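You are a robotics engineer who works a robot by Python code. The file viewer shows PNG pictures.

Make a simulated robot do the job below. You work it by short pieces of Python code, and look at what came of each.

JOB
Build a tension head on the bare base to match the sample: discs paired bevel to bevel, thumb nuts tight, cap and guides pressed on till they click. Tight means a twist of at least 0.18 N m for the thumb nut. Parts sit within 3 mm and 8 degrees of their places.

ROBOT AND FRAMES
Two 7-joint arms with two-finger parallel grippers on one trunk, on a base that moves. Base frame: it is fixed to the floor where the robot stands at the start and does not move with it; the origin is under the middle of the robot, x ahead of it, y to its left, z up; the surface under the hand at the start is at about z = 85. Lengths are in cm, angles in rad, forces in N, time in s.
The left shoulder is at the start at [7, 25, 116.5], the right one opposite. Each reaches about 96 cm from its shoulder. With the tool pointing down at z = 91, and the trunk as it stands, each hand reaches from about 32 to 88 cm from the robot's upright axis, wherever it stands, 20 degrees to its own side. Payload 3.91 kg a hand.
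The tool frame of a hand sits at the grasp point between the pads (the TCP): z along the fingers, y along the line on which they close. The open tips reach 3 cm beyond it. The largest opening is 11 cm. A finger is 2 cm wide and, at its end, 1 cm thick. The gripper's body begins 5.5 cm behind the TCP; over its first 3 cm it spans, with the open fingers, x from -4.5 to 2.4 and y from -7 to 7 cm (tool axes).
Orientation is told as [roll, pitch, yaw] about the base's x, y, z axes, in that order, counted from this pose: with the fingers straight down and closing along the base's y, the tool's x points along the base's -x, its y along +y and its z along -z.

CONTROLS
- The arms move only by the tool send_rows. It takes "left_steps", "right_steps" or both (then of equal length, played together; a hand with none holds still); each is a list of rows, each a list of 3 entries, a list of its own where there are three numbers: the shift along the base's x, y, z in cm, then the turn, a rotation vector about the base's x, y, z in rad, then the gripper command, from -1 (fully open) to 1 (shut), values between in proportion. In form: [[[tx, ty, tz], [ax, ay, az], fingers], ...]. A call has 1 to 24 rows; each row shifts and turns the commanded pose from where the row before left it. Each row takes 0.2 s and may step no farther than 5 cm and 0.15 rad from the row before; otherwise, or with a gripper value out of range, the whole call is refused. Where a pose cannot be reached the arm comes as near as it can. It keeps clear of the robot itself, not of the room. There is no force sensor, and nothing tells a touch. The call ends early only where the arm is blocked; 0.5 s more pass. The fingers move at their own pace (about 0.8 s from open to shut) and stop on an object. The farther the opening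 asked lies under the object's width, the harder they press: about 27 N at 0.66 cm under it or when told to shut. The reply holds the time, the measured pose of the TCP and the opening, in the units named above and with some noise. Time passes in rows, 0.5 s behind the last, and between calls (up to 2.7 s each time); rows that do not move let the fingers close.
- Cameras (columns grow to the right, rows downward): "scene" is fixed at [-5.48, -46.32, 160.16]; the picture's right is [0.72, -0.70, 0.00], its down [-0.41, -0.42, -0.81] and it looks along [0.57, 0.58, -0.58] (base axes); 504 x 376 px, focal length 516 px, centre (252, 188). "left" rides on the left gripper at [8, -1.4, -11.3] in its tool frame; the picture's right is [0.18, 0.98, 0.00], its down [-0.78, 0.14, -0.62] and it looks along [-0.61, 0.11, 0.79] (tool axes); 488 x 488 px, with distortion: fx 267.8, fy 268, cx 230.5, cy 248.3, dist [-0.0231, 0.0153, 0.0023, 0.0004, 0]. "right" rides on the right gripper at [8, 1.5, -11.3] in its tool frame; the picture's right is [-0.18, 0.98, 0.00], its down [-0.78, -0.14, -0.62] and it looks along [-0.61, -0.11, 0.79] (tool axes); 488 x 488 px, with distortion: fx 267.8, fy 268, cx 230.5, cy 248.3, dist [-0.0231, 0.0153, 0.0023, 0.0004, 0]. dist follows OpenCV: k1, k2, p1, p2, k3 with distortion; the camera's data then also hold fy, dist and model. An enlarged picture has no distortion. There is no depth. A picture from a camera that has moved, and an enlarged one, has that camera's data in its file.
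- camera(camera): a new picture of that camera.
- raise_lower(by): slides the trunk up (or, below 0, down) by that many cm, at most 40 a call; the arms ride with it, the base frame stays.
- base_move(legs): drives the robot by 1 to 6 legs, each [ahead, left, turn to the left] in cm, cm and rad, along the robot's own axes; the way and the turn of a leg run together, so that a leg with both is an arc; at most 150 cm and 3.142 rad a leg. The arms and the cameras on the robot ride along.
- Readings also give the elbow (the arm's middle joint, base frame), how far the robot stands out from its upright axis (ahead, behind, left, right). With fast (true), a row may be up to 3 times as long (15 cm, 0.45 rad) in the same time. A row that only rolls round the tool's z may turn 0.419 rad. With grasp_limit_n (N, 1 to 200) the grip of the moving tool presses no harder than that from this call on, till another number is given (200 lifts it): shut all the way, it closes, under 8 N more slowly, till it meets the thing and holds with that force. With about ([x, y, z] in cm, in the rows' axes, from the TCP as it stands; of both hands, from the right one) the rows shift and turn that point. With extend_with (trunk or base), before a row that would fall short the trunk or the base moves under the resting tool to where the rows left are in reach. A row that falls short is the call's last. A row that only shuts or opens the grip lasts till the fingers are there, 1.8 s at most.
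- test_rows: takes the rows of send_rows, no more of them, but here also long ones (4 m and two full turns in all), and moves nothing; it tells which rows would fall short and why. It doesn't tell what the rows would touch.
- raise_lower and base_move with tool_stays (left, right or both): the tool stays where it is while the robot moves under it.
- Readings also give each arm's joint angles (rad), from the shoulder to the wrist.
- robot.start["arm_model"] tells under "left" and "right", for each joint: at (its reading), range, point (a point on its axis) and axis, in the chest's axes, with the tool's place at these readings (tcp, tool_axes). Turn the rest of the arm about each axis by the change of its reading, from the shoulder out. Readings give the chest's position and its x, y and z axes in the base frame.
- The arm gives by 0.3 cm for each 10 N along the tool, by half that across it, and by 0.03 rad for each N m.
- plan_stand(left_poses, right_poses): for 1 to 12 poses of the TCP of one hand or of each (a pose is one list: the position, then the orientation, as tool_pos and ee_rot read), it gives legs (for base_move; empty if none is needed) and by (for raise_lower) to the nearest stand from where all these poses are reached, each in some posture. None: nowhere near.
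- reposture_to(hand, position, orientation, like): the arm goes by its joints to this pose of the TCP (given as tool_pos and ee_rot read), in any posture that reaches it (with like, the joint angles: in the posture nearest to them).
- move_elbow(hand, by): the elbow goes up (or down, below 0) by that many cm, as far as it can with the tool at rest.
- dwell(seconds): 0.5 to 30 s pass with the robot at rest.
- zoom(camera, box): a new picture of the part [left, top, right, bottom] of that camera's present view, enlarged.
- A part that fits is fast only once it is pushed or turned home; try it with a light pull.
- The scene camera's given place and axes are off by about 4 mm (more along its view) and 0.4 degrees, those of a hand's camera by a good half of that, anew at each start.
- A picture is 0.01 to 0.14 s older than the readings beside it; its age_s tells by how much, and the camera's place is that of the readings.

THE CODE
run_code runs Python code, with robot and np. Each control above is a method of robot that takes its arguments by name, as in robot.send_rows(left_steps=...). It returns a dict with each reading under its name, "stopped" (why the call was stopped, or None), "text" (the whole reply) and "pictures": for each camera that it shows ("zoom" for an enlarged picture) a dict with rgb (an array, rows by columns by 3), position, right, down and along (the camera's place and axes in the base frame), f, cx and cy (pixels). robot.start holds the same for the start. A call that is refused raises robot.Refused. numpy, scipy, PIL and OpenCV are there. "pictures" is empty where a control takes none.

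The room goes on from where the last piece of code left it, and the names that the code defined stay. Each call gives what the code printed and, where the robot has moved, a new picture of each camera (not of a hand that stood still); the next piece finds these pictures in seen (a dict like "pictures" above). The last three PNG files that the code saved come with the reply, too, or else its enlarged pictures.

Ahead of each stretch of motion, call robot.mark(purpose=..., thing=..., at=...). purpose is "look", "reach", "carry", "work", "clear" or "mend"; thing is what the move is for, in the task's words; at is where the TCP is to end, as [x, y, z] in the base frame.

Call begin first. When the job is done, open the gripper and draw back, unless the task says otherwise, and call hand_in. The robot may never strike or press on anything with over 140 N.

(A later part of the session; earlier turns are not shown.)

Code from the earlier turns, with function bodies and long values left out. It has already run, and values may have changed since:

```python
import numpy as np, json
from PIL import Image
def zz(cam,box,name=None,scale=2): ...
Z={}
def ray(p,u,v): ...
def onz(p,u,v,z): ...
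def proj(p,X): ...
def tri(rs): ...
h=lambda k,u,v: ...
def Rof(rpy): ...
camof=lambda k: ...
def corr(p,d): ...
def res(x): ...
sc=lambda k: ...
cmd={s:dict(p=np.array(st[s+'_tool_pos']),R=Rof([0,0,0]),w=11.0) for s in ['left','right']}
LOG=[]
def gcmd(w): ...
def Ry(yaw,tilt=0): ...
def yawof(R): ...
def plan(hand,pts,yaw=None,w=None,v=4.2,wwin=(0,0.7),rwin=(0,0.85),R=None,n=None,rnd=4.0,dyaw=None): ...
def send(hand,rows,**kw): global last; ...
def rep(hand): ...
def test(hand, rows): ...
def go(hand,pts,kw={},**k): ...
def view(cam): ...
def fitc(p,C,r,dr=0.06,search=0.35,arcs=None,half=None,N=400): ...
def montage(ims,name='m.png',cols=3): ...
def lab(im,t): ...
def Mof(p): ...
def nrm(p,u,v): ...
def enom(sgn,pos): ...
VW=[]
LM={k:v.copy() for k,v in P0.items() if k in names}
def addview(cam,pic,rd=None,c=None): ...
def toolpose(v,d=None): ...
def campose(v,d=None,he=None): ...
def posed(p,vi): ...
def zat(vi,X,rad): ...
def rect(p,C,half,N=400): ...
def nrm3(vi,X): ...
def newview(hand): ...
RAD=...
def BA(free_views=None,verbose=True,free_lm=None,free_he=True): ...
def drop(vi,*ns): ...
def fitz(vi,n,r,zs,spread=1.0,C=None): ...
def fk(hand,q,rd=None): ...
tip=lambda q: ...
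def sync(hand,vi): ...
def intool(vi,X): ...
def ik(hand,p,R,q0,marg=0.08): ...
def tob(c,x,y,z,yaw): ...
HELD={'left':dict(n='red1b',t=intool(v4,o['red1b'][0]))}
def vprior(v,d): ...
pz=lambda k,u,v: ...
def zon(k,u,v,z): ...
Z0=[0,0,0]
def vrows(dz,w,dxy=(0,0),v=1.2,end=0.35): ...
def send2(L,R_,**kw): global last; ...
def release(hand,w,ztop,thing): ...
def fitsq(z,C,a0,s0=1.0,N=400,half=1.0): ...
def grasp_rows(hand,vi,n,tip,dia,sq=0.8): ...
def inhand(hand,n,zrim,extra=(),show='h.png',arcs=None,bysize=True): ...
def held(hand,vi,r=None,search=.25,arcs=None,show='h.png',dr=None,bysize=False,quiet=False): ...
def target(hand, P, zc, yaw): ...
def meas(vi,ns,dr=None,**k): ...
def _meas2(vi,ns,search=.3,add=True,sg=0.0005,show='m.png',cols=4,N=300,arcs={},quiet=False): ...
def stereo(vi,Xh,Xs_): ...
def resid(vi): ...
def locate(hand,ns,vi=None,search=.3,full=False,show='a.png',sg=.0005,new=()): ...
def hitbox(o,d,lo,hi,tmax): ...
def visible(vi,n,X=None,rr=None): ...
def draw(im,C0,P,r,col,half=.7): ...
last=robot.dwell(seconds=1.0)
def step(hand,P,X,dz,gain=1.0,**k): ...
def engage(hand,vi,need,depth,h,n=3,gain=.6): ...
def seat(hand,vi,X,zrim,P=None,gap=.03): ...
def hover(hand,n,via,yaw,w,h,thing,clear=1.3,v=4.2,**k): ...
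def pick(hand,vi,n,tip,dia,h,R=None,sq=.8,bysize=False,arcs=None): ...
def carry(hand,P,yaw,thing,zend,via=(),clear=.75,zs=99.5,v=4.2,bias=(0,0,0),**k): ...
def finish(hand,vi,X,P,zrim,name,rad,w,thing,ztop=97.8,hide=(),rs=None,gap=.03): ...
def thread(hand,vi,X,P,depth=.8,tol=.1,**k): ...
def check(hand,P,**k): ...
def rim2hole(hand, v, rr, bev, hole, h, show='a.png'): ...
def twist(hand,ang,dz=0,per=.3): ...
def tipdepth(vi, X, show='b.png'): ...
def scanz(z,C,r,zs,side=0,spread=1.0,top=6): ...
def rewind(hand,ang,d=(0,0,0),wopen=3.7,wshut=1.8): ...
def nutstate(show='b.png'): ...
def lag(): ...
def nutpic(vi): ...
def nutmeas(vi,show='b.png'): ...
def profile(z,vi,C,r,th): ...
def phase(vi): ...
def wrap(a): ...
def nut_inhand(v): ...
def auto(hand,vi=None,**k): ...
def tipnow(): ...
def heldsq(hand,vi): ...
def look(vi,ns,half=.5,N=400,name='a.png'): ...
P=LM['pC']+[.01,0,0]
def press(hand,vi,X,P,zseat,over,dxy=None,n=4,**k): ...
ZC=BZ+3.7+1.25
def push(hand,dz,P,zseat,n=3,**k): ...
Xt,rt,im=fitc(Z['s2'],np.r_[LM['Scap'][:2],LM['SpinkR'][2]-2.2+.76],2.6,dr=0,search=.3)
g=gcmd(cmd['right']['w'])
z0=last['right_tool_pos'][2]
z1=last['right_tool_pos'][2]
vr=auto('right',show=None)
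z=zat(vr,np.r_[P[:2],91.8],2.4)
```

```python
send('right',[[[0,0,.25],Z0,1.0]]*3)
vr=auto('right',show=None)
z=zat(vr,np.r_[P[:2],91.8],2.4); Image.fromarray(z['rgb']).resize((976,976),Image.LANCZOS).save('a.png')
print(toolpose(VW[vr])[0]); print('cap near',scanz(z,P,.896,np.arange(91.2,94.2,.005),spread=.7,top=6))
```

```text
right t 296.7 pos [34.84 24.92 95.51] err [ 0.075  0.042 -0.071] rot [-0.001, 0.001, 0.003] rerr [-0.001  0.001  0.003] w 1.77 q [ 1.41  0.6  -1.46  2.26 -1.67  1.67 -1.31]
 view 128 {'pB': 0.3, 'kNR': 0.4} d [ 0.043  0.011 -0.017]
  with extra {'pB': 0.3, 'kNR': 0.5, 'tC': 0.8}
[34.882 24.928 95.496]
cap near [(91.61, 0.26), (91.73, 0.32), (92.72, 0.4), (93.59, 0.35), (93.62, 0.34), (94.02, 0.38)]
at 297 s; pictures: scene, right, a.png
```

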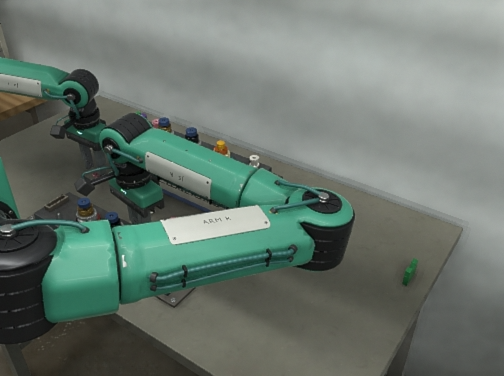

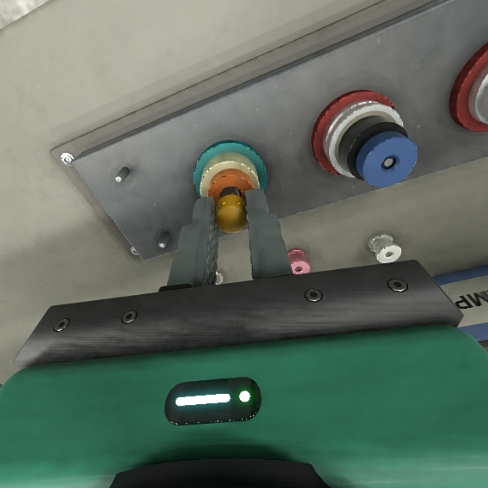

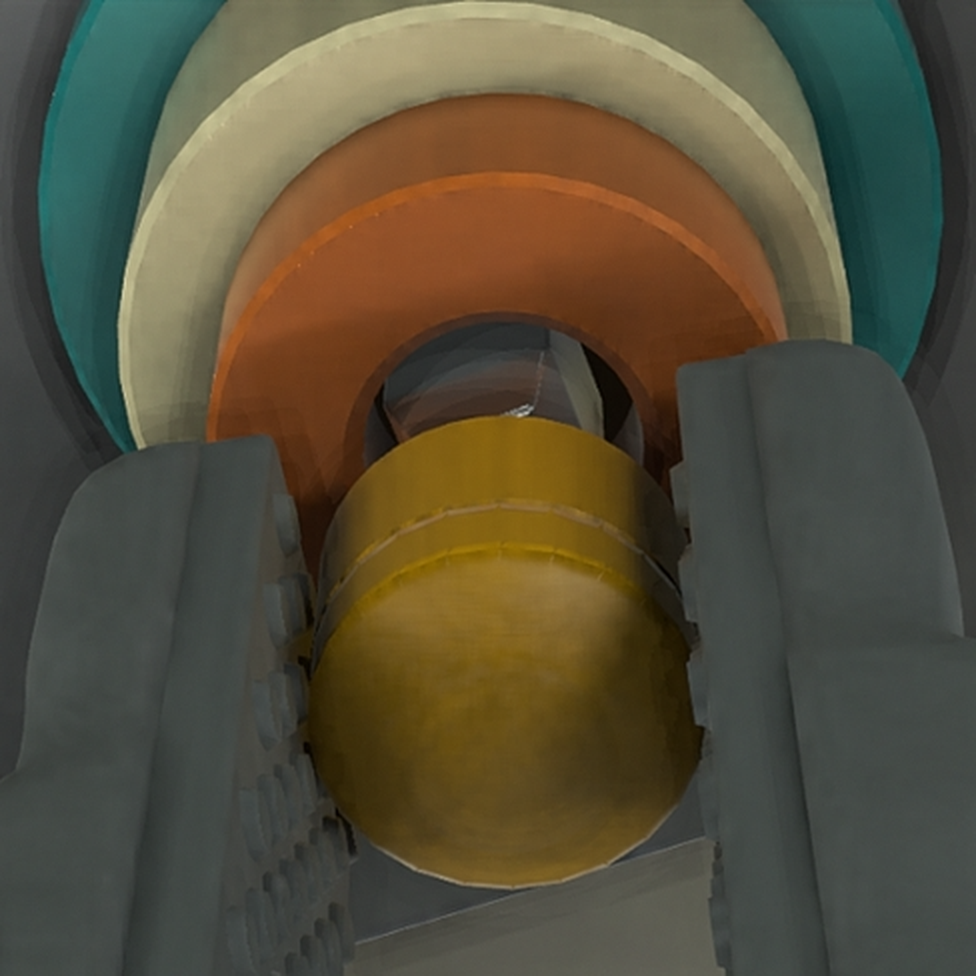

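```python
robot.mark(purpose='mend',thing='cap',at=[34.8,24.9,94.6])
g=gcmd(.8); send('right',[[Z0,Z0,g],[[0,0,.45],Z0,g],[[-.05,-.02,.45],Z0,g]],grasp_limit_n=200)
HELD['right']['t']=np.array([.02,-.01,1.70])
vr=auto('right',show=None); X,t=held('right',vr,dr=0); HELD['right']['t']=t; print('off',P-X,'gap',X[2]-1.25-P[2])
z=zat(vr,X-[0,0,1.],2.2); Image.fromarray(z['rgb']).resize((976,976),Image.LANCZOS).save('a.png')
```

```text
right t 297.9 pos [34.84 24.89 96.43] err [ 0.125  0.032 -0.051] rot [-0.001, 0.001, 0.003] rerr [-0.001  0.001  0.003] w 1.7 q [ 1.42  0.6  -1.45  2.26 -1.65  1.68 -1.31]
 view 129 {'pB': 0.3, 'kNR': 0.7, 'kFR': 0.7} d [-0.007  0.045 -0.083]
  with extra {'pB': 0.3, 'kNR': 0.8, 'kFR': 0.6, 'tC': 0.3}
held cap world [34.808 24.925 94.648] tool [ 0.025 -0.007  1.7  ] moved [ 0.005  0.003 -0.   ] r 0.896 dz by size 0.000
off [-0.031 -0.047 -2.089] gap 0.83920653819753
at 298 s; pictures: scene, right, h.png, a.png
```

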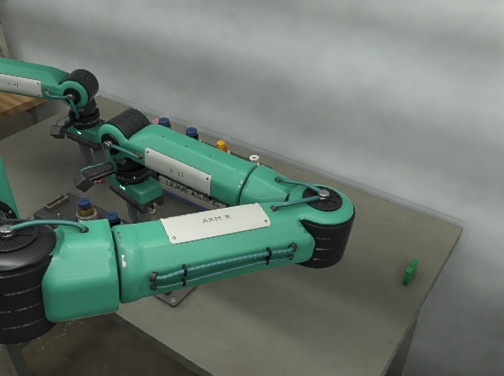

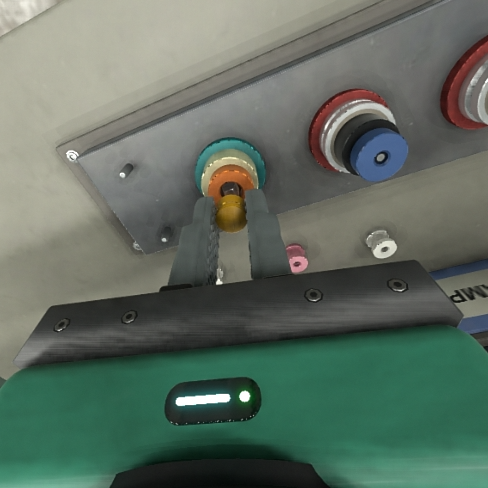

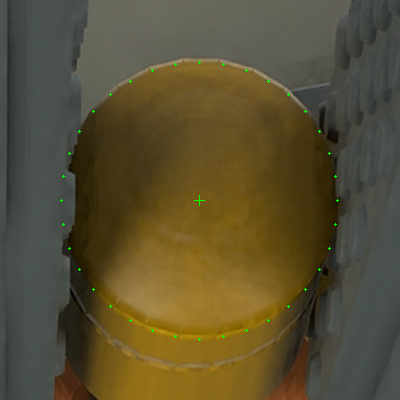

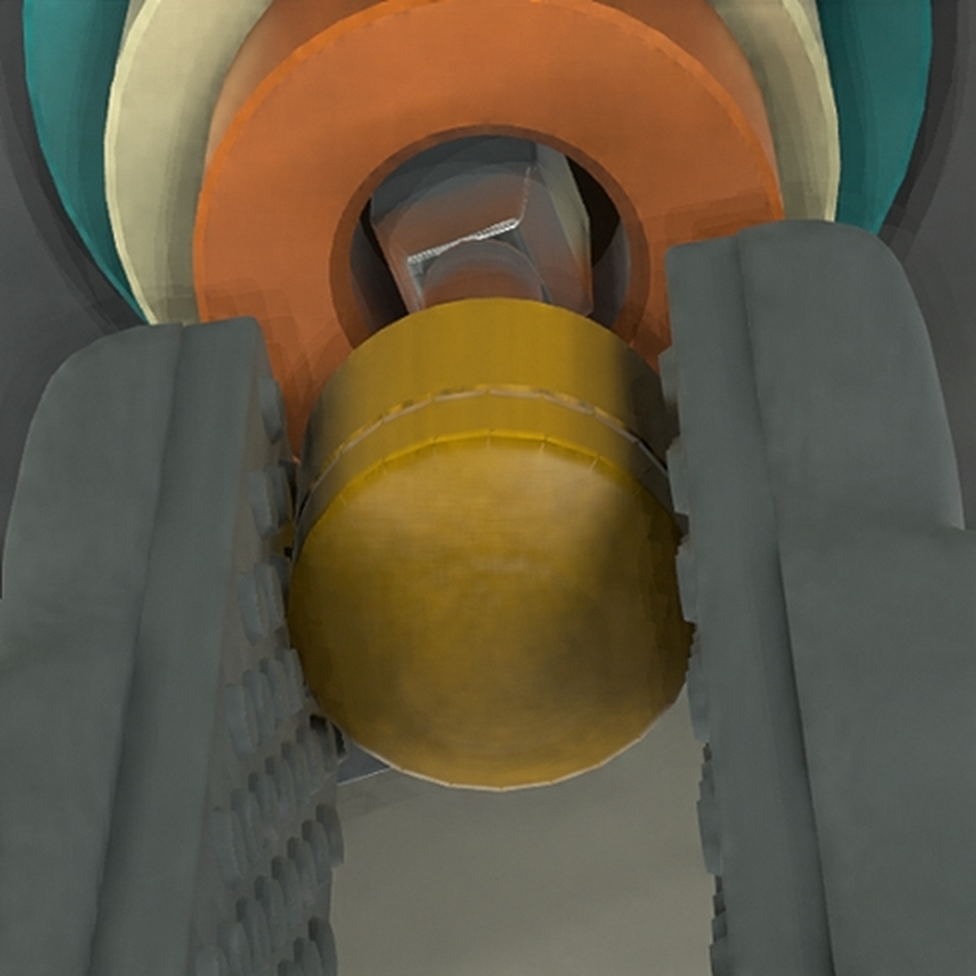

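```python
import inspect
print(cmd['right'], HELD['right'].keys(), X, P, ZC)
r=robot.camera(camera='right'); Image.fromarray(r['pictures']['right']['rgb']).save('r.png')
r=robot.camera(camera='scene'); Image.fromarray(r['pictures']['scene']['rgb']).save('s.png')
z=zat(vr,np.r_[P[:2],92.5],3.5); Image.fromarray(z['rgb']).save('a.png')
```

```text
{'p': array([34.715, 24.858, 96.481]), 'R': array([[-1.,  0.,  0.],
       [ 0.,  1.,  0.],
       [ 0.,  0., -1.]]), 'w': 0.8000000000000003} dict_keys(['n', 't', 'h', 'R', 'im']) [34.808 24.925 94.648] [34.778 24.878 92.558] 92.75072911542418
at 298 s; pictures: r.png, s.png, a.png
```

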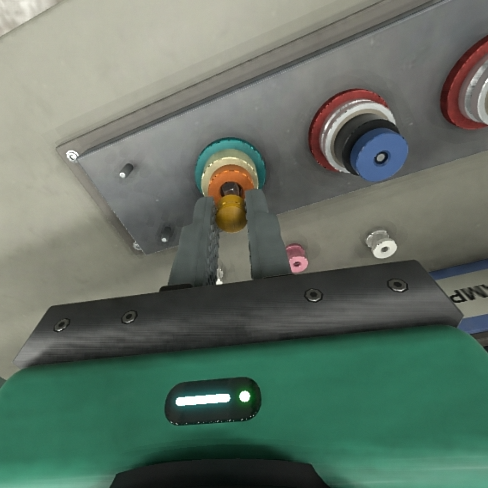

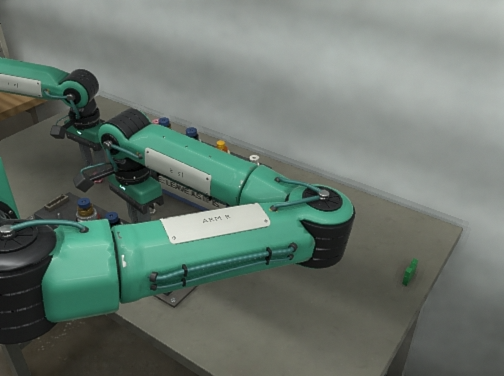

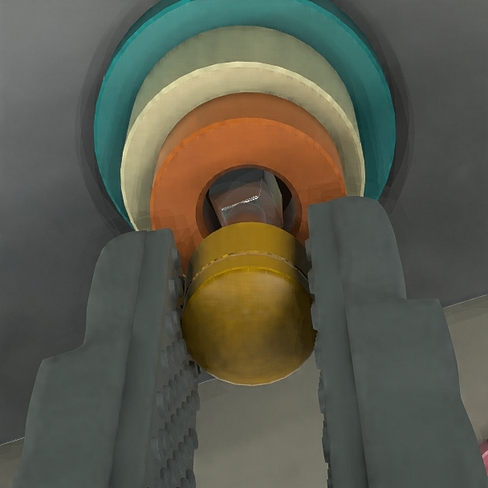

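```python
robot.mark(purpose='mend',thing='cap',at=[34.8,24.9,94.6])
vr,X,ok=thread('right',vr,X,P,depth=.55,tol=.08,dr=0); print(ok,X,toolpose(VW[vr])[0],cmd['right']['p'])
z=zat(vr,np.r_[P[:2],92.2],2.4); Image.fromarray(z['rgb']).save('a.png')
```

```text
right t 298.6 pos [34.76 24.95 95.97] err [0.067 0.125 0.078] rot [-0.001, 0.001, 0.003] rerr [-0.001  0.001  0.003] w 1.7 q [ 1.41  0.6  -1.46  2.27 -1.66  1.68 -1.31]
 view 130 {'pB': 0.4, 'kNR': 0.8, 'kFR': 0.7} d [ 0.012  0.008 -0.147]
  with extra {'pB': 0.4, 'kNR': 0.9, 'kFR': 0.7, 'tC': 0.2}
  asked [-0.021 -0.033 -0.589] got [-0.061  0.02  -0.524] off [ 0.031 -0.067 -1.565] slip [ 0.    -0.002  0.   ]
right t 299.8 pos [34.68 24.72 95.02] err [-0.107 -0.204  0.062] rot [-0.001, 0.001, 0.003] rerr [-0.001  0.001  0.003] w 1.7 q [ 1.4   0.61 -1.47  2.27 -1.68  1.67 -1.31]
 view 131 {'pB': 0.3, 'kNR': 0.6} d [ 0.087  0.124 -0.013]
  with extra {'pB': 0.4, 'kNR': 0.8, 'tC': 0.8}
held cap world [34.739 24.829 93.309] tool [ 0.026 -0.009  1.7  ] moved [ 0.002 -0.002  0.   ] r 0.896 dz by size 0.000
off [ 0.038  0.049 -0.75 ] short 0.05
True [34.739 24.829 93.309] [34.765 24.841 95.009] [34.787 24.924 94.958]
at 300 s; pictures: scene, right, h.png, a.png
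```

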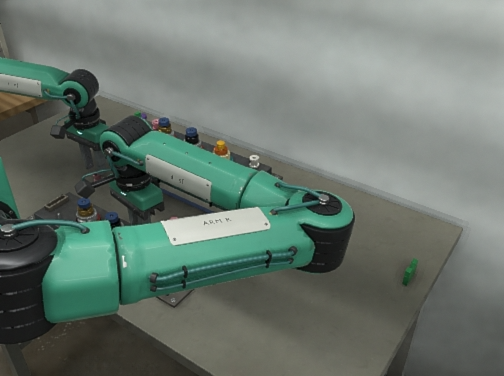

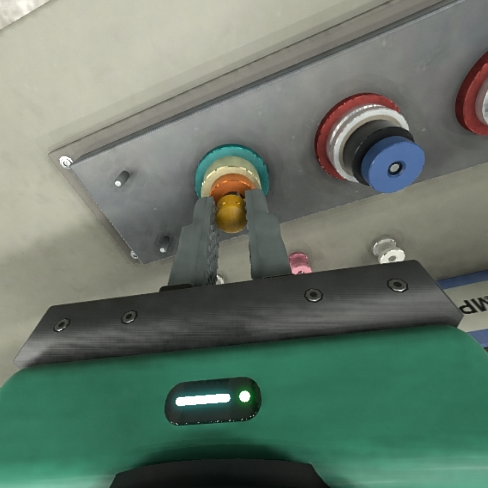

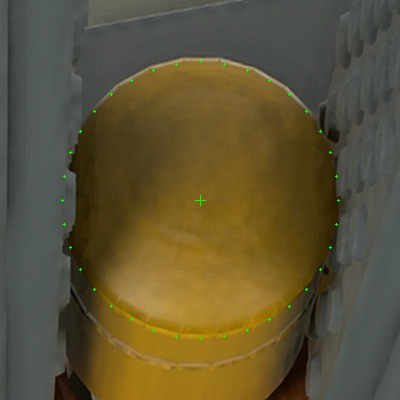

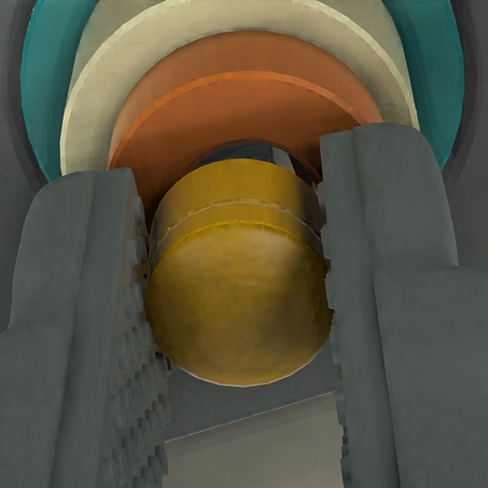

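```python
robot.mark(purpose='work',thing='cap',at=[34.8,24.9,94.6])
ZS=ZC+.13
vr,X=press('right',vr,X,P,ZS,.85,dr=0)
print(toolpose(VW[vr])[0],cmd['right']['p'])
z=zat(vr,np.r_[P[:2],91.8],2.4); Image.fromarray(z['rgb']).save('a.png')
print(scanz(z,P,.896,np.arange(91.2,93.2,.01),spread=.7))
```

```text
right t 300.8 pos [34.74 24.91 94.65] err [-0.044  0.044  0.919] rot [0.0, -0.003, 0.002] rerr [ 0.    -0.003  0.002] w 1.7 q [ 1.39  0.61 -1.47  2.26 -1.7   1.66 -1.32]
 view 132 {'pB': 0.2, 'kNR': 0.5} d [ 0.055 -0.053  0.002]
  with extra {'pB': 0.2, 'kNR': 0.5, 'tC': 0.7}
held cap world [34.774 24.847 92.954] tool [ 0.026 -0.009  1.7  ] moved [ 0.002 -0.002 -0.   ] r 0.896 dz by size 0.000
above seat 0.073 off [0.004 0.031] force ~31 N
[34.794 24.855 94.654] [34.784 24.866 93.731]
[(91.55, 0.33), (91.65, 0.36), (91.74, 0.51), (92.56, 0.38), (92.64, 0.37), (93.09, 0.39)]
at 301 s; pictures: scene, right, h.png, a.png
```

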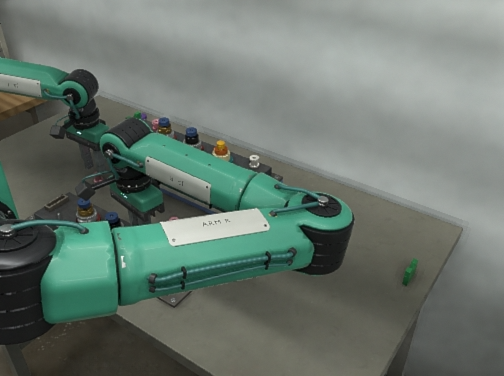

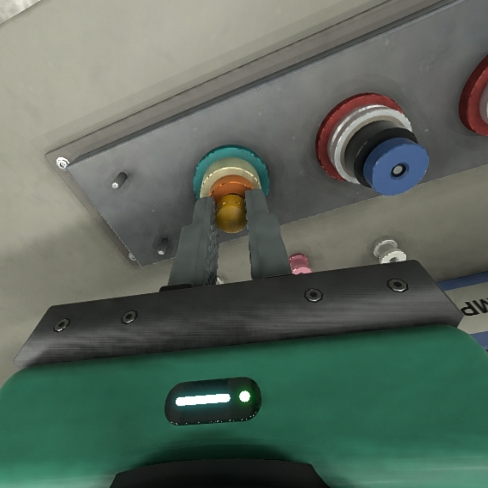

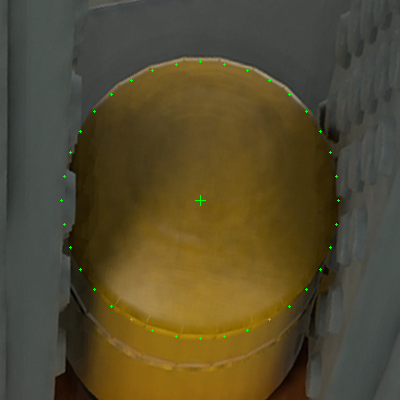

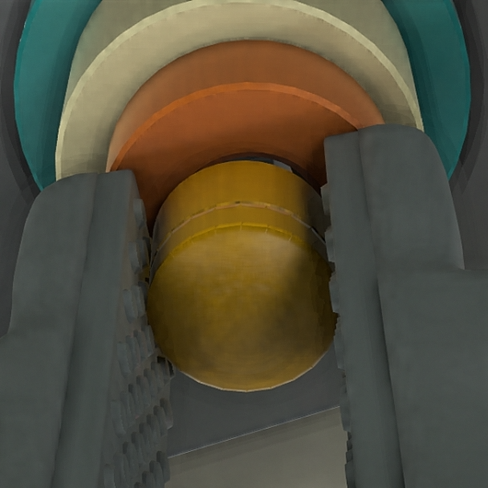

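```python
print(RAD['oC'],LM['oC'],[k for k in Z.keys()])
for i in range(3):
    z=zat(vr,np.r_[P[:2],91.8],2.0)
    print('cap',scanz(z,P,.896,np.arange(91.3,93.2,.01),spread=.7))
    print('orange',scanz(z,LM['oC'],RAD['oC'],np.arange(90.2,92,.01),spread=.7))
z=zat(vr,np.r_[P[:2],91.7]+[-.9,0,0],1.0); Image.fromarray(z['rgb']).resize((900,900),Image.LANCZOS).save('a.png')
for l in LOG[-12:]: print(l[0],round(l[1],1),l[2],l[4],l[6])
```

```text
1.496 [34.742 24.919 91.461] ['s1', 's2', 's3', 'l1', 'l2', 'l3', 's4', 's5', 's6', 'r1', 'r2', 'r3', 'lf1', 'lf2', 't1', 't2', 't3', 'b1', 'b2', 'b3', 'b4', 'sa', 'sb', 'sc', 'rf1', 'rf2']
cap [(91.55, 0.31), (91.66, 0.36), (91.73, 0.5), (92.56, 0.37), (92.64, 0.36), (93.08, 0.38)]
orange [(90.4, 0.45), (91.41, 0.33), (91.58, 0.27), (91.76, 0.1), (91.83, 0.1), (91.91, 0.11)]
cap [(91.55, 0.31), (91.66, 0.36), (91.73, 0.5), (92.56, 0.37), (92.64, 0.36), (93.08, 0.37)]
orange [(90.4, 0.45), (91.41, 0.32), (91.58, 0.27), (91.77, 0.1), (91.82, 0.09), (91.87, 0.1)]
cap [(91.55, 0.31), (91.66, 0.36), (91.73, 0.5), (92.56, 0.38), (92.64, 0.37), (93.08, 0.38)]
orange [(90.41, 0.45), (91.41, 0.33), (91.58, 0.27), (91.76, 0.09), (91.79, 0.09), (91.97, 0.11)]
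right 290.2 [34.769 24.807 96.102] [34.86 24.72 95.93] 1.72
right 291.1 [34.774 24.911 96.062] [34.71 24.91 95.79] 1.72
right 292.3 [34.823 24.896 95.158] [34.63 24.82 95.34] 1.72
right 293.4 [34.765 24.878 94.151] [34.98 24.8  94.82] 1.72
right 294.0 [34.765 24.878 93.501] [34.76 24.89 94.71] 1.73
right 294.5 [34.765 24.878 93.951] [34.77 24.9  94.71] 1.72
right 295.8 [34.765 24.878 94.831] [34.7  24.9  94.85] 1.76
right 296.7 [34.765 24.878 95.581] [34.84 24.92 95.51] 1.77
right 297.9 [34.715 24.858 96.481] [34.84 24.89 96.43] 1.7
right 298.6 [34.693 24.825 95.892] [34.76 24.95 95.97] 1.7
right 299.8 [34.787 24.924 94.958] [34.68 24.72 95.02] 1.7
right 300.8 [34.784 24.866 93.731] [34.74 24.91 94.65] 1.7
at 301 s; pictures: a.png
```

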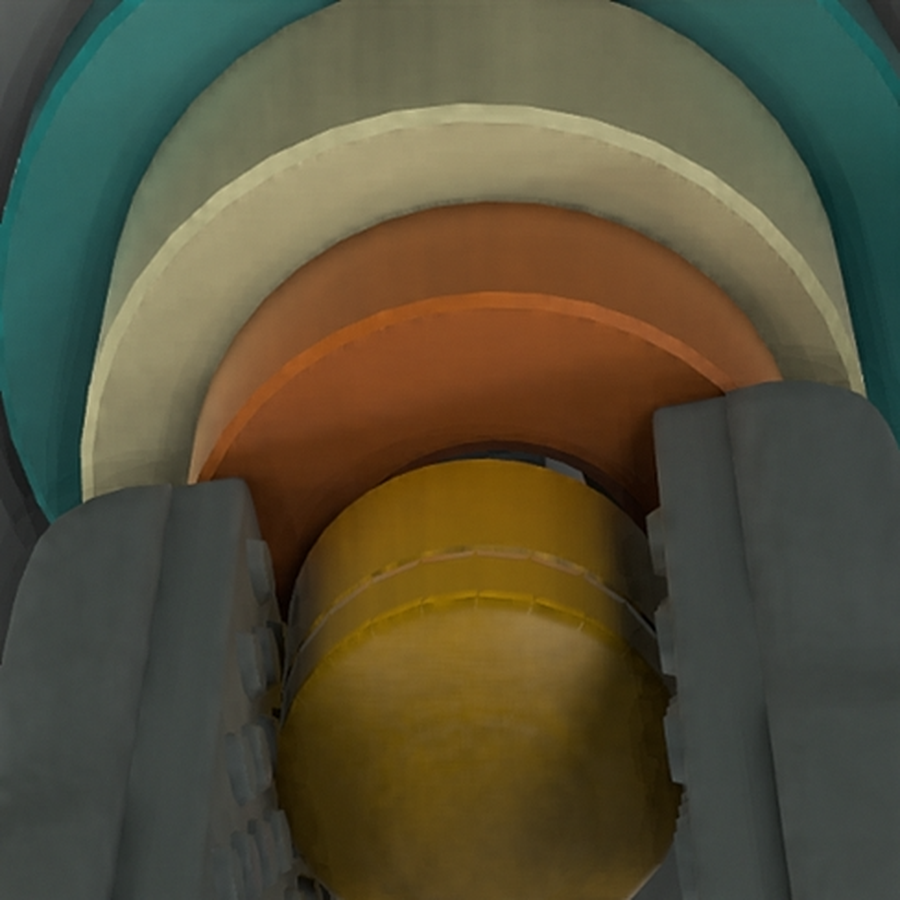

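```python
robot.mark(purpose='work',thing='cap',at=[34.8,24.9,95.2])
g=gcmd(cmd['right']['w']); dz=toolpose(VW[vr])[0][2]-cmd['right']['p'][2]
send('right',[[[0,0,dz*.5],Z0,g],[[0,0,dz*.45],Z0,g]])
send('right',[[Z0,Z0,g],[Z0,Z0,g],[[0,0,.2],Z0,g],[[0,0,.2],Z0,g],[[0,0,.15],Z0,g]],grasp_limit_n=2.5)
vr=auto('right',show=None); print(toolpose(VW[vr])[0])
z=zat(vr,np.r_[P[:2],91.8],2.4); Image.fromarray(z['rgb']).save('a.png')
print(scanz(z,P,.896,np.arange(91.2,93.6,.01),spread=.7))
```

```text
right t 301.6 pos [34.75 24.94 94.76] err [-0.034  0.074  0.152] rot [-0.003, 0.001, 0.003] rerr [-0.003  0.001  0.003] w 1.7 q [ 1.39  0.6  -1.47  2.26 -1.69  1.67 -1.31]
right t 302.9 pos [34.79 24.75 95.03] err [ 0.006 -0.116 -0.128] rot [-0.003, 0.001, 0.001] rerr [-0.003  0.001  0.001] w 1.78 q [ 1.4   0.61 -1.46  2.27 -1.68  1.67 -1.31]
 view 133 {'pB': 0.2, 'kNR': 0.3} d [-0.007  0.095 -0.051]
  with extra {'pB': 0.2, 'kNR': 0.6, 'tC': 1.1}
[34.781 24.841 94.981]
[(91.69, 0.34), (92.03, 0.43), (92.89, 0.34), (92.91, 0.33), (92.98, 0.31), (93.4, 0.37)]
at 303 s; pictures: scene, right, a.png
```

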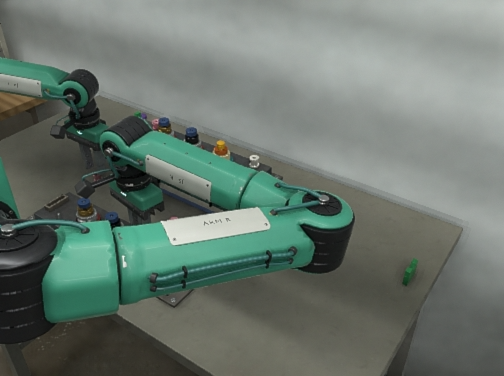

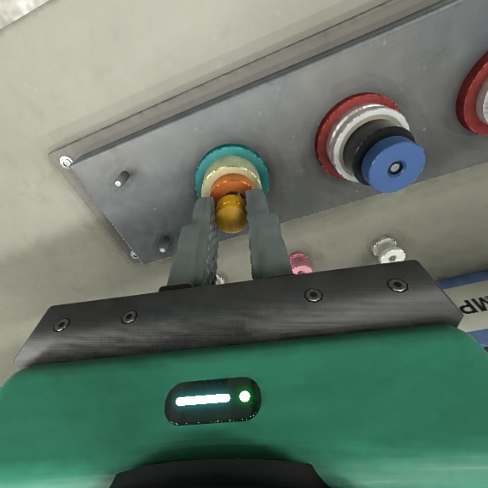

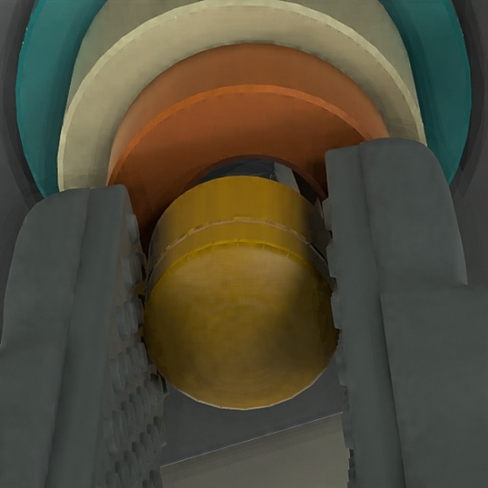

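```python
X,t=held('right',vr,dr=0); print(last['text'])
ims=[]
for k in ['s1','s2','s3','s4','s5','s6','l1','l2','l3','r1','r2','r3','sa','sb','sc']:
    ims.append(lab(np.array(Image.fromarray(Z[k]['rgb']).resize((300,300))),k))
Image.fromarray(np.vstack([np.hstack(ims[i:i+5]) for i in (0,5,10)])).save('a.png')
```

```text
held cap world [34.764 24.83  93.281] tool [ 0.017 -0.007  1.7  ] moved [-0.008  0.     0.   ] r 0.896 dz by size 0.000
clock: 302.9
left_tool_pos: [43.22, 58.05, 91.19]
left_ee_rot: [-0.002, 0.003, 0.188]
left_width: 3.57
left_joint angles: [1.541, 0.831, -1.695, 1.911, -1.641, 1.438, -2.051]
left_elbow: [18.66, 85.27, 115.64]
right_tool_pos: [34.79, 24.75, 95.03]
right_ee_rot: [-0.003, 0.001, 0.001]
right_width: 1.78
right_joint angles: [1.396, 0.606, -1.464, 2.269, -1.681, 1.67, -1.309]
right_elbow: [41.71, -11.34, 110.9]
right joints allow a turn about the tool's z of: [4.363, -1.571]
trunk travel left (down, up): [-59.8, 34.2]
robot x, y, heading: [-6.22, 26.99, 0.183]
stands out: [59.9, 29.0, 60.7, 53.1]
chest position: [-5.77, 26.74, 116.54]
chest axes: [[0.983, 0.1835, -0.004], [-0.1835, 0.983, -0.0005], [0.0039, 0.0013, 1.0]]
at 303 s; pictures: h.png, a.png
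```

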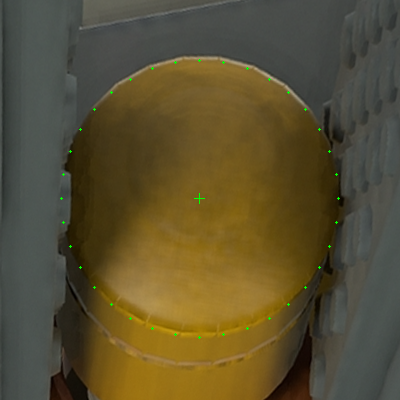

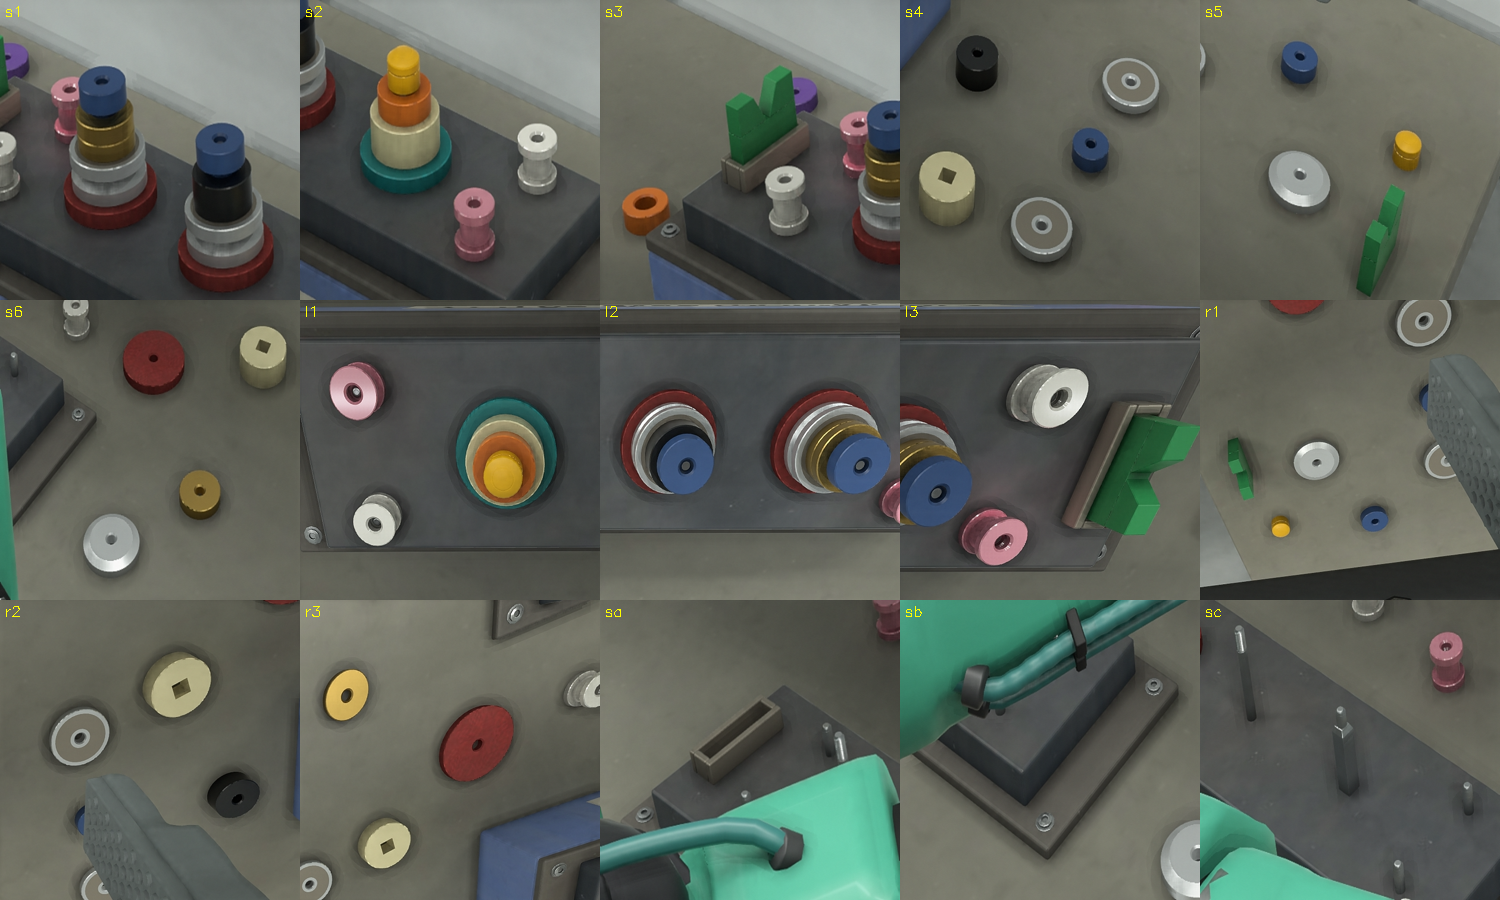

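```python
z=robot.zoom(camera='scene',box=[204,134,240,170])['pictures']['zoom']
Image.fromarray(z['rgb']).resize((1000,int(1000*z['rgb'].shape[0]/z['rgb'].shape[1])),Image.LANCZOS).save('a.png')
print({k:(v if k!='rgb' else v.shape) for k,v in z.items()})
print(sorted(LM.keys()))
```

```text
{'position': array([ -5.48, -46.32, 160.16]), 'right': array([ 0.716, -0.698,  0.   ]), 'down': array([-0.407, -0.417, -0.813]), 'along': array([ 0.568,  0.582, -0.582]), 'f': 5394.8, 'cx': 565.3, 'cy': 564.0, 'age_s': 0.069, 'rgb': (376, 504, 3)}
['Scap', 'SnutA', 'SnutB', 'SpinkL', 'SpinkR', 'Ssc1', 'Ssc2', 'SwhiteL', 'SwhiteR', 'b2A', 'bA', 'black', 'brass1', 'brass2', 'cC', 'cap', 'cream', 'dA', 'dB', 'discD1', 'discD2', 'discU1', 'discU2', 'fA', 'fB', 'kFL', 'kFR', 'kNL', 'kNR', 'nPL', 'nPR', 'nWL', 'nWR', 'nut1', 'nut2', 'nutA', 'oC', 'orange', 'pA', 'pB', 'pC', 'pink1', 'pink2', 'red1', 'red1b', 'red2', 'sB', 'screw', 'tC', 'teal', 'uA', 'uB', 'white1', 'white2']
at 303 s; pictures: a.png
```

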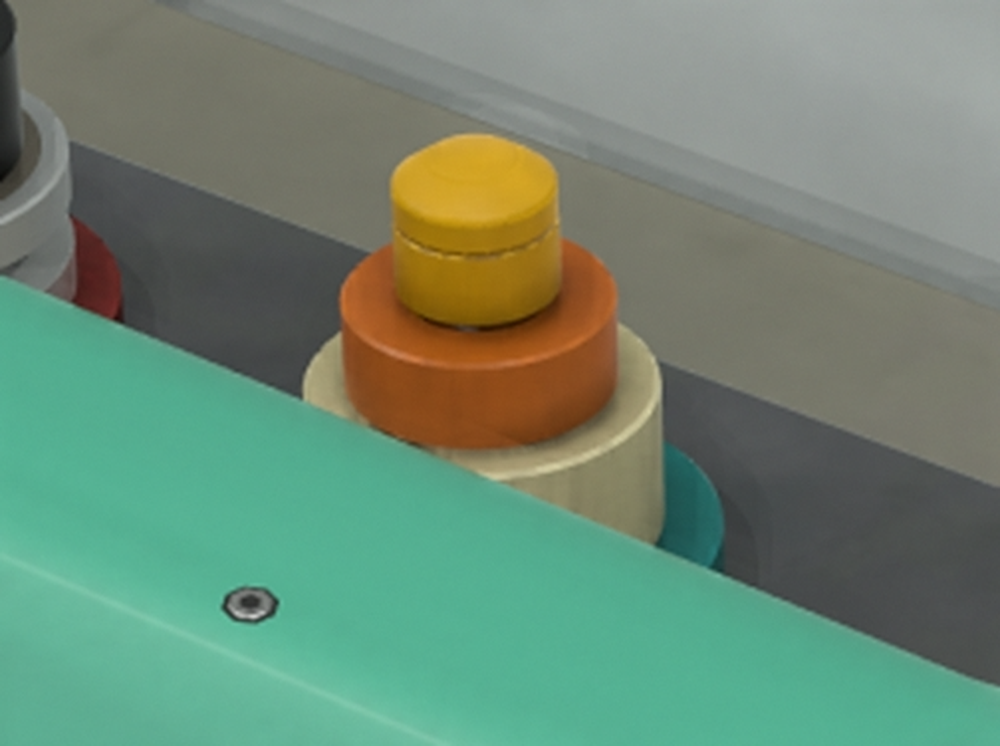

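```python
robot.mark(purpose='mend',thing='cap',at=[34.8,24.9,94.7])
HELD['right']['t']=t
sync('right',vr); g=gcmd(.8); d=(P-X)[:2]*.6
send('right',[[Z0,Z0,g],[[0,0,.45],Z0,g],[[d[0],d[1],.5],Z0,g]],grasp_limit_n=200)
vr,X=check('right',P,dr=0); print('gap',X[2]-1.25-P[2])
if np.linalg.norm((P-X)[:2])<.08:
    engage('right',vr,P-X,.8,1.25,gain=.5); vr=auto('right',show=None); X,t=held('right',vr,dr=0); print('above seat',X[2]-ZS,'off',P-X)
else:
    vr,X,ok=thread('right',vr,X,P,depth=.8,tol=.08,dr=0); print(ok,'above seat',X[2]-ZS)
z=zat(vr,np.r_[P[:2],91.8],2.4); Image.fromarray(z['rgb']).save('a.png')
print(scanz(z,P,.896,np.arange(91.2,93.6,.01),spread=.7))
```

```text
right t 303.8 pos [34.74 24.79 96.13] err [-0.048 -0.08   0.199] rot [-0.003, 0.001, 0.001] rerr [-0.003  0.001  0.001] w 1.7 q [ 1.43  0.61 -1.46  2.27 -1.64  1.67 -1.31]
 view 134 {'pB': 0.5, 'kNR': 0.7, 'kFR': 0.9} d [-0.001 -0.032 -0.055]
  with extra {'pB': 0.5, 'kNR': 0.8, 'kFR': 0.9, 'tC': 0.4}
held cap world [34.721 24.742 94.376] tool [ 0.017 -0.009  1.7  ] moved [-0.    -0.003  0.   ] r 0.896 dz by size 0.000
off [ 0.057  0.136 -1.818]
gap 0.5675894730728857
right t 304.6 pos [34.73 24.81 95.84] err [-0.098 -0.155  0.226] rot [-0.003, 0.001, 0.001] rerr [-0.003  0.001  0.001] w 1.7 q [ 1.43  0.6  -1.47  2.27 -1.65  1.67 -1.31]
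 view 135 {'pB': 0.3, 'kNR': 0.6, 'kFR': 0.4} d [ 0.073  0.079 -0.044]
  with extra {'pB': 0.3, 'kNR': 0.7, 'kFR': 0.4, 'tC': 0.6}
  asked [ 0.04   0.095 -0.318] got [ 0.065  0.129 -0.279] off [-0.008  0.007 -1.538] slip [ 0.    -0.002  0.   ]
right t 305.7 pos [34.78 25.02 94.75] err [-0.018  0.13   0.042] rot [-0.003, 0.002, 0.001] rerr [-0.003  0.002  0.001] w 1.7 q [ 1.41  0.61 -1.48  2.26 -1.68  1.66 -1.31]
 view 136 {'pB': 0.3, 'kNR': 0.7} d [ 0.073 -0.129 -0.052]
  with extra {'pB': 0.2, 'kNR': 0.7, 'tC': 1.0}
held cap world [34.859 24.859 93.001] tool [-0.009 -0.021  1.7  ] moved [-0.026 -0.011  0.   ] r 0.896 dz by size -0.000
off [-0.081  0.019 -0.442] short -0.01
True above seat 0.11986356459485137
[(91.68, 0.37), (91.88, 0.64), (92.74, 0.33), (92.81, 0.38), (93.15, 0.35), (93.24, 0.42)]
at 306 s; pictures: scene, right, h.png, a.png
```

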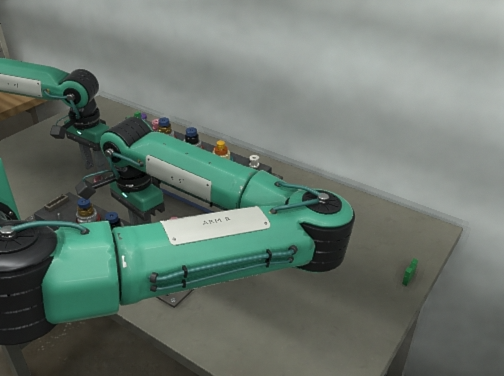

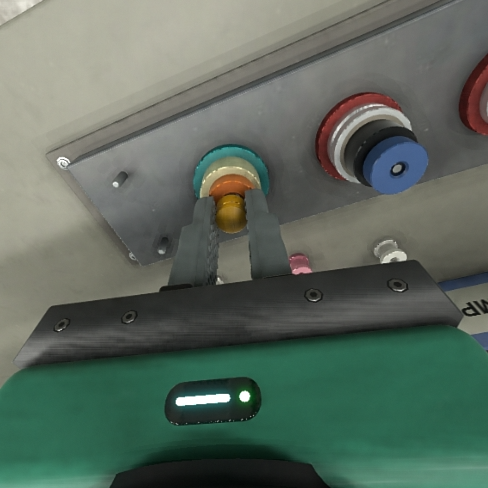

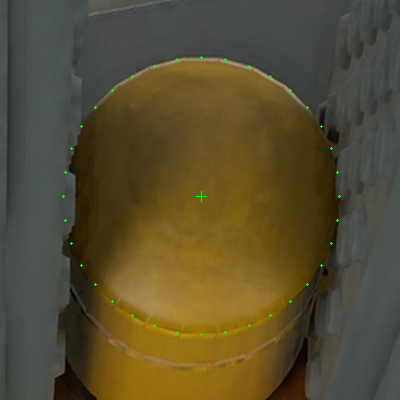

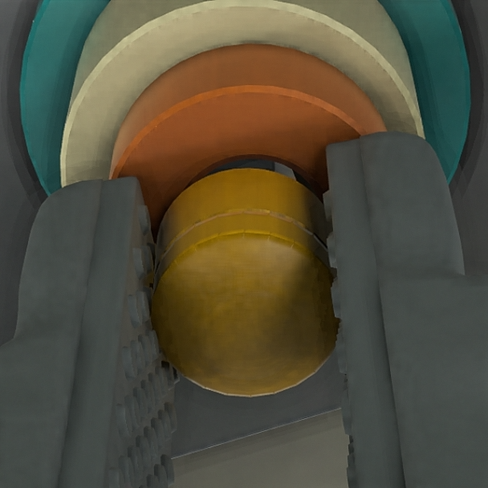

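```python
sync('right',vr); p=cmd['right']['p']; robot.mark(purpose='work',thing='cap',at=[34.8,24.9,96.3])
dz=97.1-p[2]; d=P[:2]-p[:2]
send('right',[[Z0,Z0,gcmd(2.5)],[[0,0,dz*.35],Z0,gcmd(2.5)],[[0,0,dz*.45],Z0,gcmd(2.5)],[[d[0],d[1],dz*.2],Z0,gcmd(2.5)],[Z0,Z0,1.0]])
HELD['right']=None
vr=auto('right',show=None); print(toolpose(VW[vr])[0])
z=zat(vr,np.r_[P[:2],92.3],2.4); Image.fromarray(z['rgb']).save('a.png')
print(scanz(z,P,.896,np.arange(91.2,93.6,.01),spread=.7))
print('orange',scanz(z,LM['oC'],RAD['oC'],np.arange(90.2,92,.01),spread=.7))
```

```text
right t 307.6 pos [34.76 24.97 97.16] err [-0.018  0.092  0.06 ] rot [-0.004, 0.003, 0.002] rerr [-0.004  0.003  0.002] w 0.0 q [ 1.44  0.6  -1.44  2.26 -1.61  1.68 -1.3 ]
 view 137 {'pB': 0.2, 'kNR': 0.5, 'kFR': 0.3, 'white2': 0.2} d [ 0.05  -0.026 -0.051]
  with extra {'pB': 0.1, 'kNR': 0.6, 'kFR': 0.3, 'white2': 0.1, 'tC': 0.8}
[34.809 24.942 97.11 ]
[(91.65, 0.38), (91.8, 0.64), (92.61, 0.36), (92.72, 0.37), (93.06, 0.38), (93.17, 0.44)]
orange [(90.49, 0.27), (90.53, 0.27), (91.18, 0.09), (91.22, 0.09), (91.58, 0.2), (91.95, 0.08)]
at 308 s; pictures: scene, right, a.png
```

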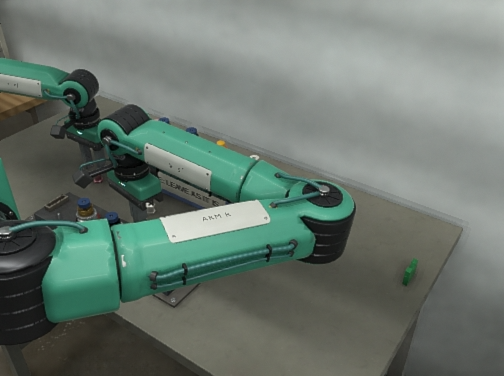

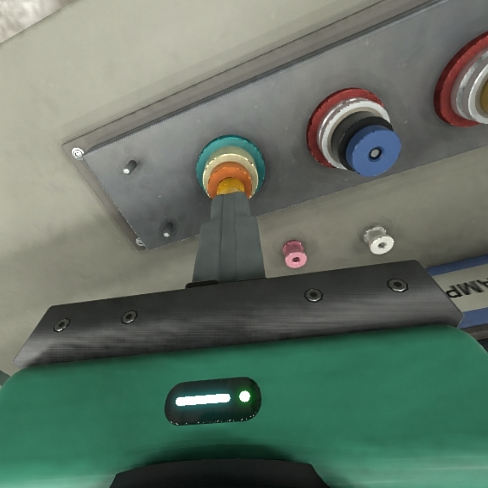

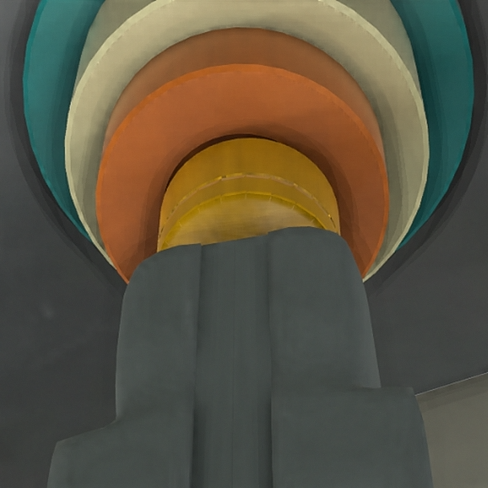

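```python
sync('right',vr); d=(P[:2]-cmd['right']['p'][:2])*.6
rows=[[[d[0],d[1],-.4],Z0,1.0]]+[[[0,0,k],Z0,1.0] for k in (-.45,-.5,-.5,-.5,-.35)]
r=send('right',rows)
vr=auto('right',show=None); pt=toolpose(VW[vr])[0]; print(pt,'force ~%.0f N'%((pt[2]-cmd['right']['p'][2])/.03))
z=zat(vr,np.r_[P[:2],92.3],2.4); Image.fromarray(z['rgb']).save('a.png')
print(scanz(z,P,.896,np.arange(91.2,93.6,.01),spread=.7))
print('orange',scanz(z,LM['oC'],RAD['oC'],np.arange(90.2,92,.01),spread=.7))
```

```text
right t 309.0 pos [34.7  24.89 96.35] err [-0.09  -0.014  1.94 ] rot [0.001, -0.007, -0.001] rerr [ 0.001 -0.007 -0.001] w 0.0 q [ 1.43  0.6  -1.45  2.26 -1.65  1.67 -1.31]
 view 138 {'pB': 0.5, 'kNR': 0.6, 'kFR': 0.5} d [-0.018 -0.027  0.021]
  with extra {'pB': 0.5, 'kNR': 0.6, 'kFR': 0.4, 'tC': 0.8}
[34.681 24.861 96.372] force ~65 N
[(91.62, 0.41), (91.67, 0.54), (92.47, 0.31), (92.52, 0.34), (92.59, 0.36), (92.93, 0.29)]
orange [(90.45, 0.28), (90.47, 0.29), (90.58, 0.25), (91.56, 0.19), (91.61, 0.19), (91.87, 0.1)]
at 309 s; pictures: scene, right, a.png
```

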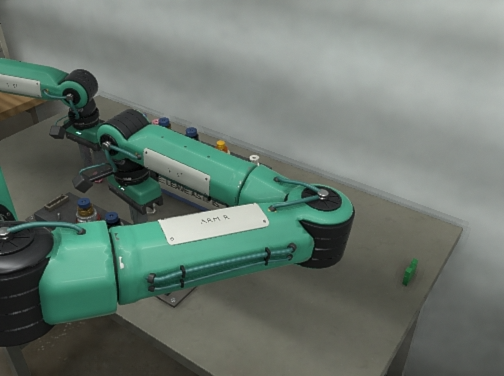

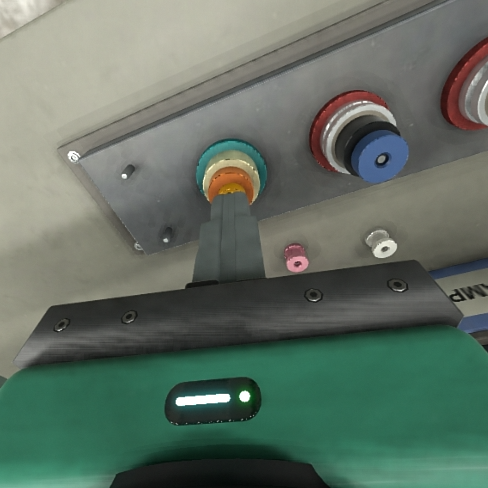

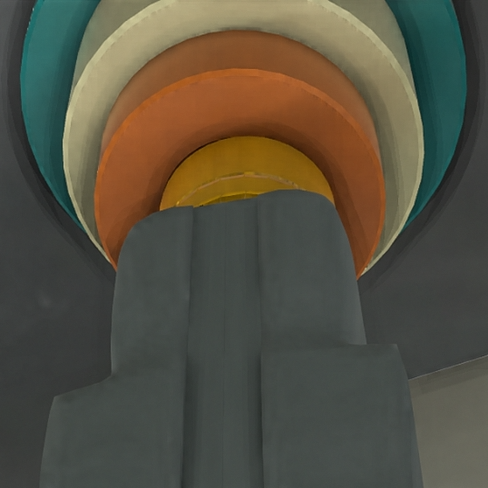

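```python
robot.mark(purpose='work',thing='cap',at=[34.8,24.9,95.5])
dz=pt[2]+.35-cmd['right']['p'][2]; g=gcmd(2.6); dn=94.9-(pt[2]+.35); d=P[:2]-cmd['right']['p'][:2]
send('right',[[[0,0,dz*.4],Z0,1.0],[[0,0,dz*.4],Z0,1.0],[[d[0],d[1],dz*.2],Z0,1.0],[Z0,Z0,g],[[0,0,dn*.4],Z0,g],[[0,0,dn*.4],Z0,g],[[0,0,dn*.2],Z0,g]])
vr=auto('right',show=None); pt=toolpose(VW[vr])[0]; print(pt)
z=zat(vr,np.r_[P[:2],92.3],2.4); Image.fromarray(z['rgb']).save('a.png')
print(scanz(z,P,.896,np.arange(91.2,93.6,.01),spread=.7))
```

```text
right t 311.0 pos [34.55 24.99 94.81] err [-0.228  0.112 -0.09 ] rot [0.0, 0.0, 0.001] rerr [0.    0.    0.001] w 2.62 q [ 1.4   0.6  -1.48  2.27 -1.68  1.66 -1.31]
 view 139 {'pB': 0.2, 'kNR': 0.4} d [ 0.147 -0.043 -0.045]
  with extra {'pB': 0.1, 'kNR': 0.5, 'tC': 0.6}
[34.696 24.945 94.767]
[(91.61, 0.35), (91.67, 0.57), (92.49, 0.36), (92.59, 0.4), (92.93, 0.35), (93.03, 0.44)]
at 311 s; pictures: scene, right, a.png
```

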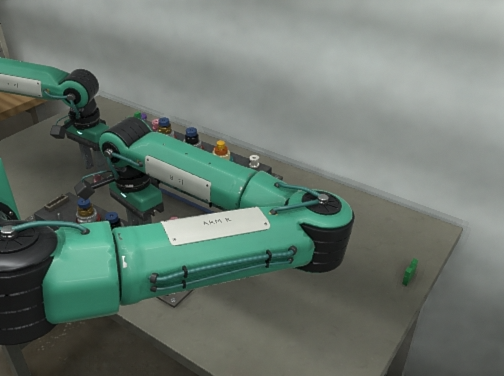

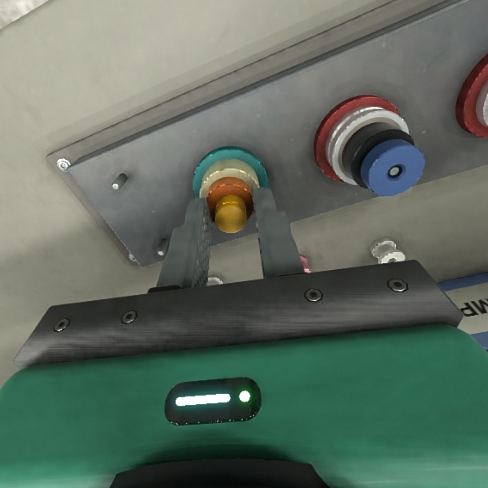

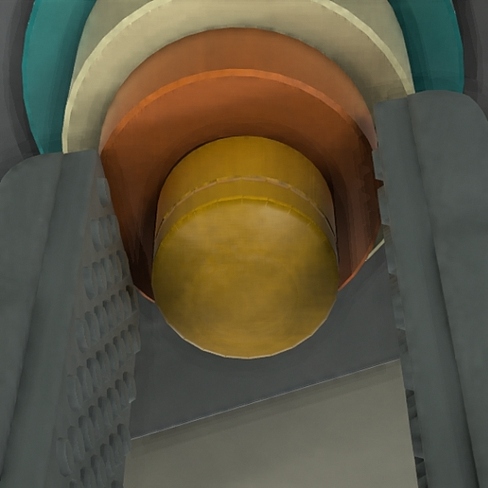

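```python
sync('right',vr); g=gcmd(.8); d=(P[:2]-cmd['right']['p'][:2])*.7
send('right',[[[d[0],d[1],0],Z0,gcmd(2.2)],[Z0,Z0,g],[[0,0,.2],Z0,g],[[0,0,.25],Z0,g],[[0,0,.2],Z0,g]],grasp_limit_n=2.5)
vr=auto('right',show=None); pt=toolpose(VW[vr])[0]; print(pt)
z=zat(vr,np.r_[P[:2],92.3],2.4); Image.fromarray(z['rgb']).save('a.png')
print(scanz(z,P,.896,np.arange(91.2,93.6,.01),spread=.7))
```

```text
right t 312.7 pos [34.84 24.87 95.55] err [ 0.087 -0.028  0.133] rot [0.0, 0.002, 0.001] rerr [-0.     0.002  0.001] w 1.8 q [ 1.41  0.61 -1.46  2.27 -1.66  1.67 -1.31]
 view 140 {'pB': 0.5, 'kNR': 0.4, 'kFR': 0.4} d [-0.045 -0.042 -0.056]
  with extra {'pB': 0.4, 'kNR': 0.5, 'kFR': 0.3, 'tC': 0.9}
[34.794 24.825 95.496]
[(91.78, 0.33), (92.1, 0.41), (92.96, 0.33), (93.03, 0.28), (93.42, 0.35), (93.46, 0.36)]
at 313 s; pictures: scene, right, a.png
```

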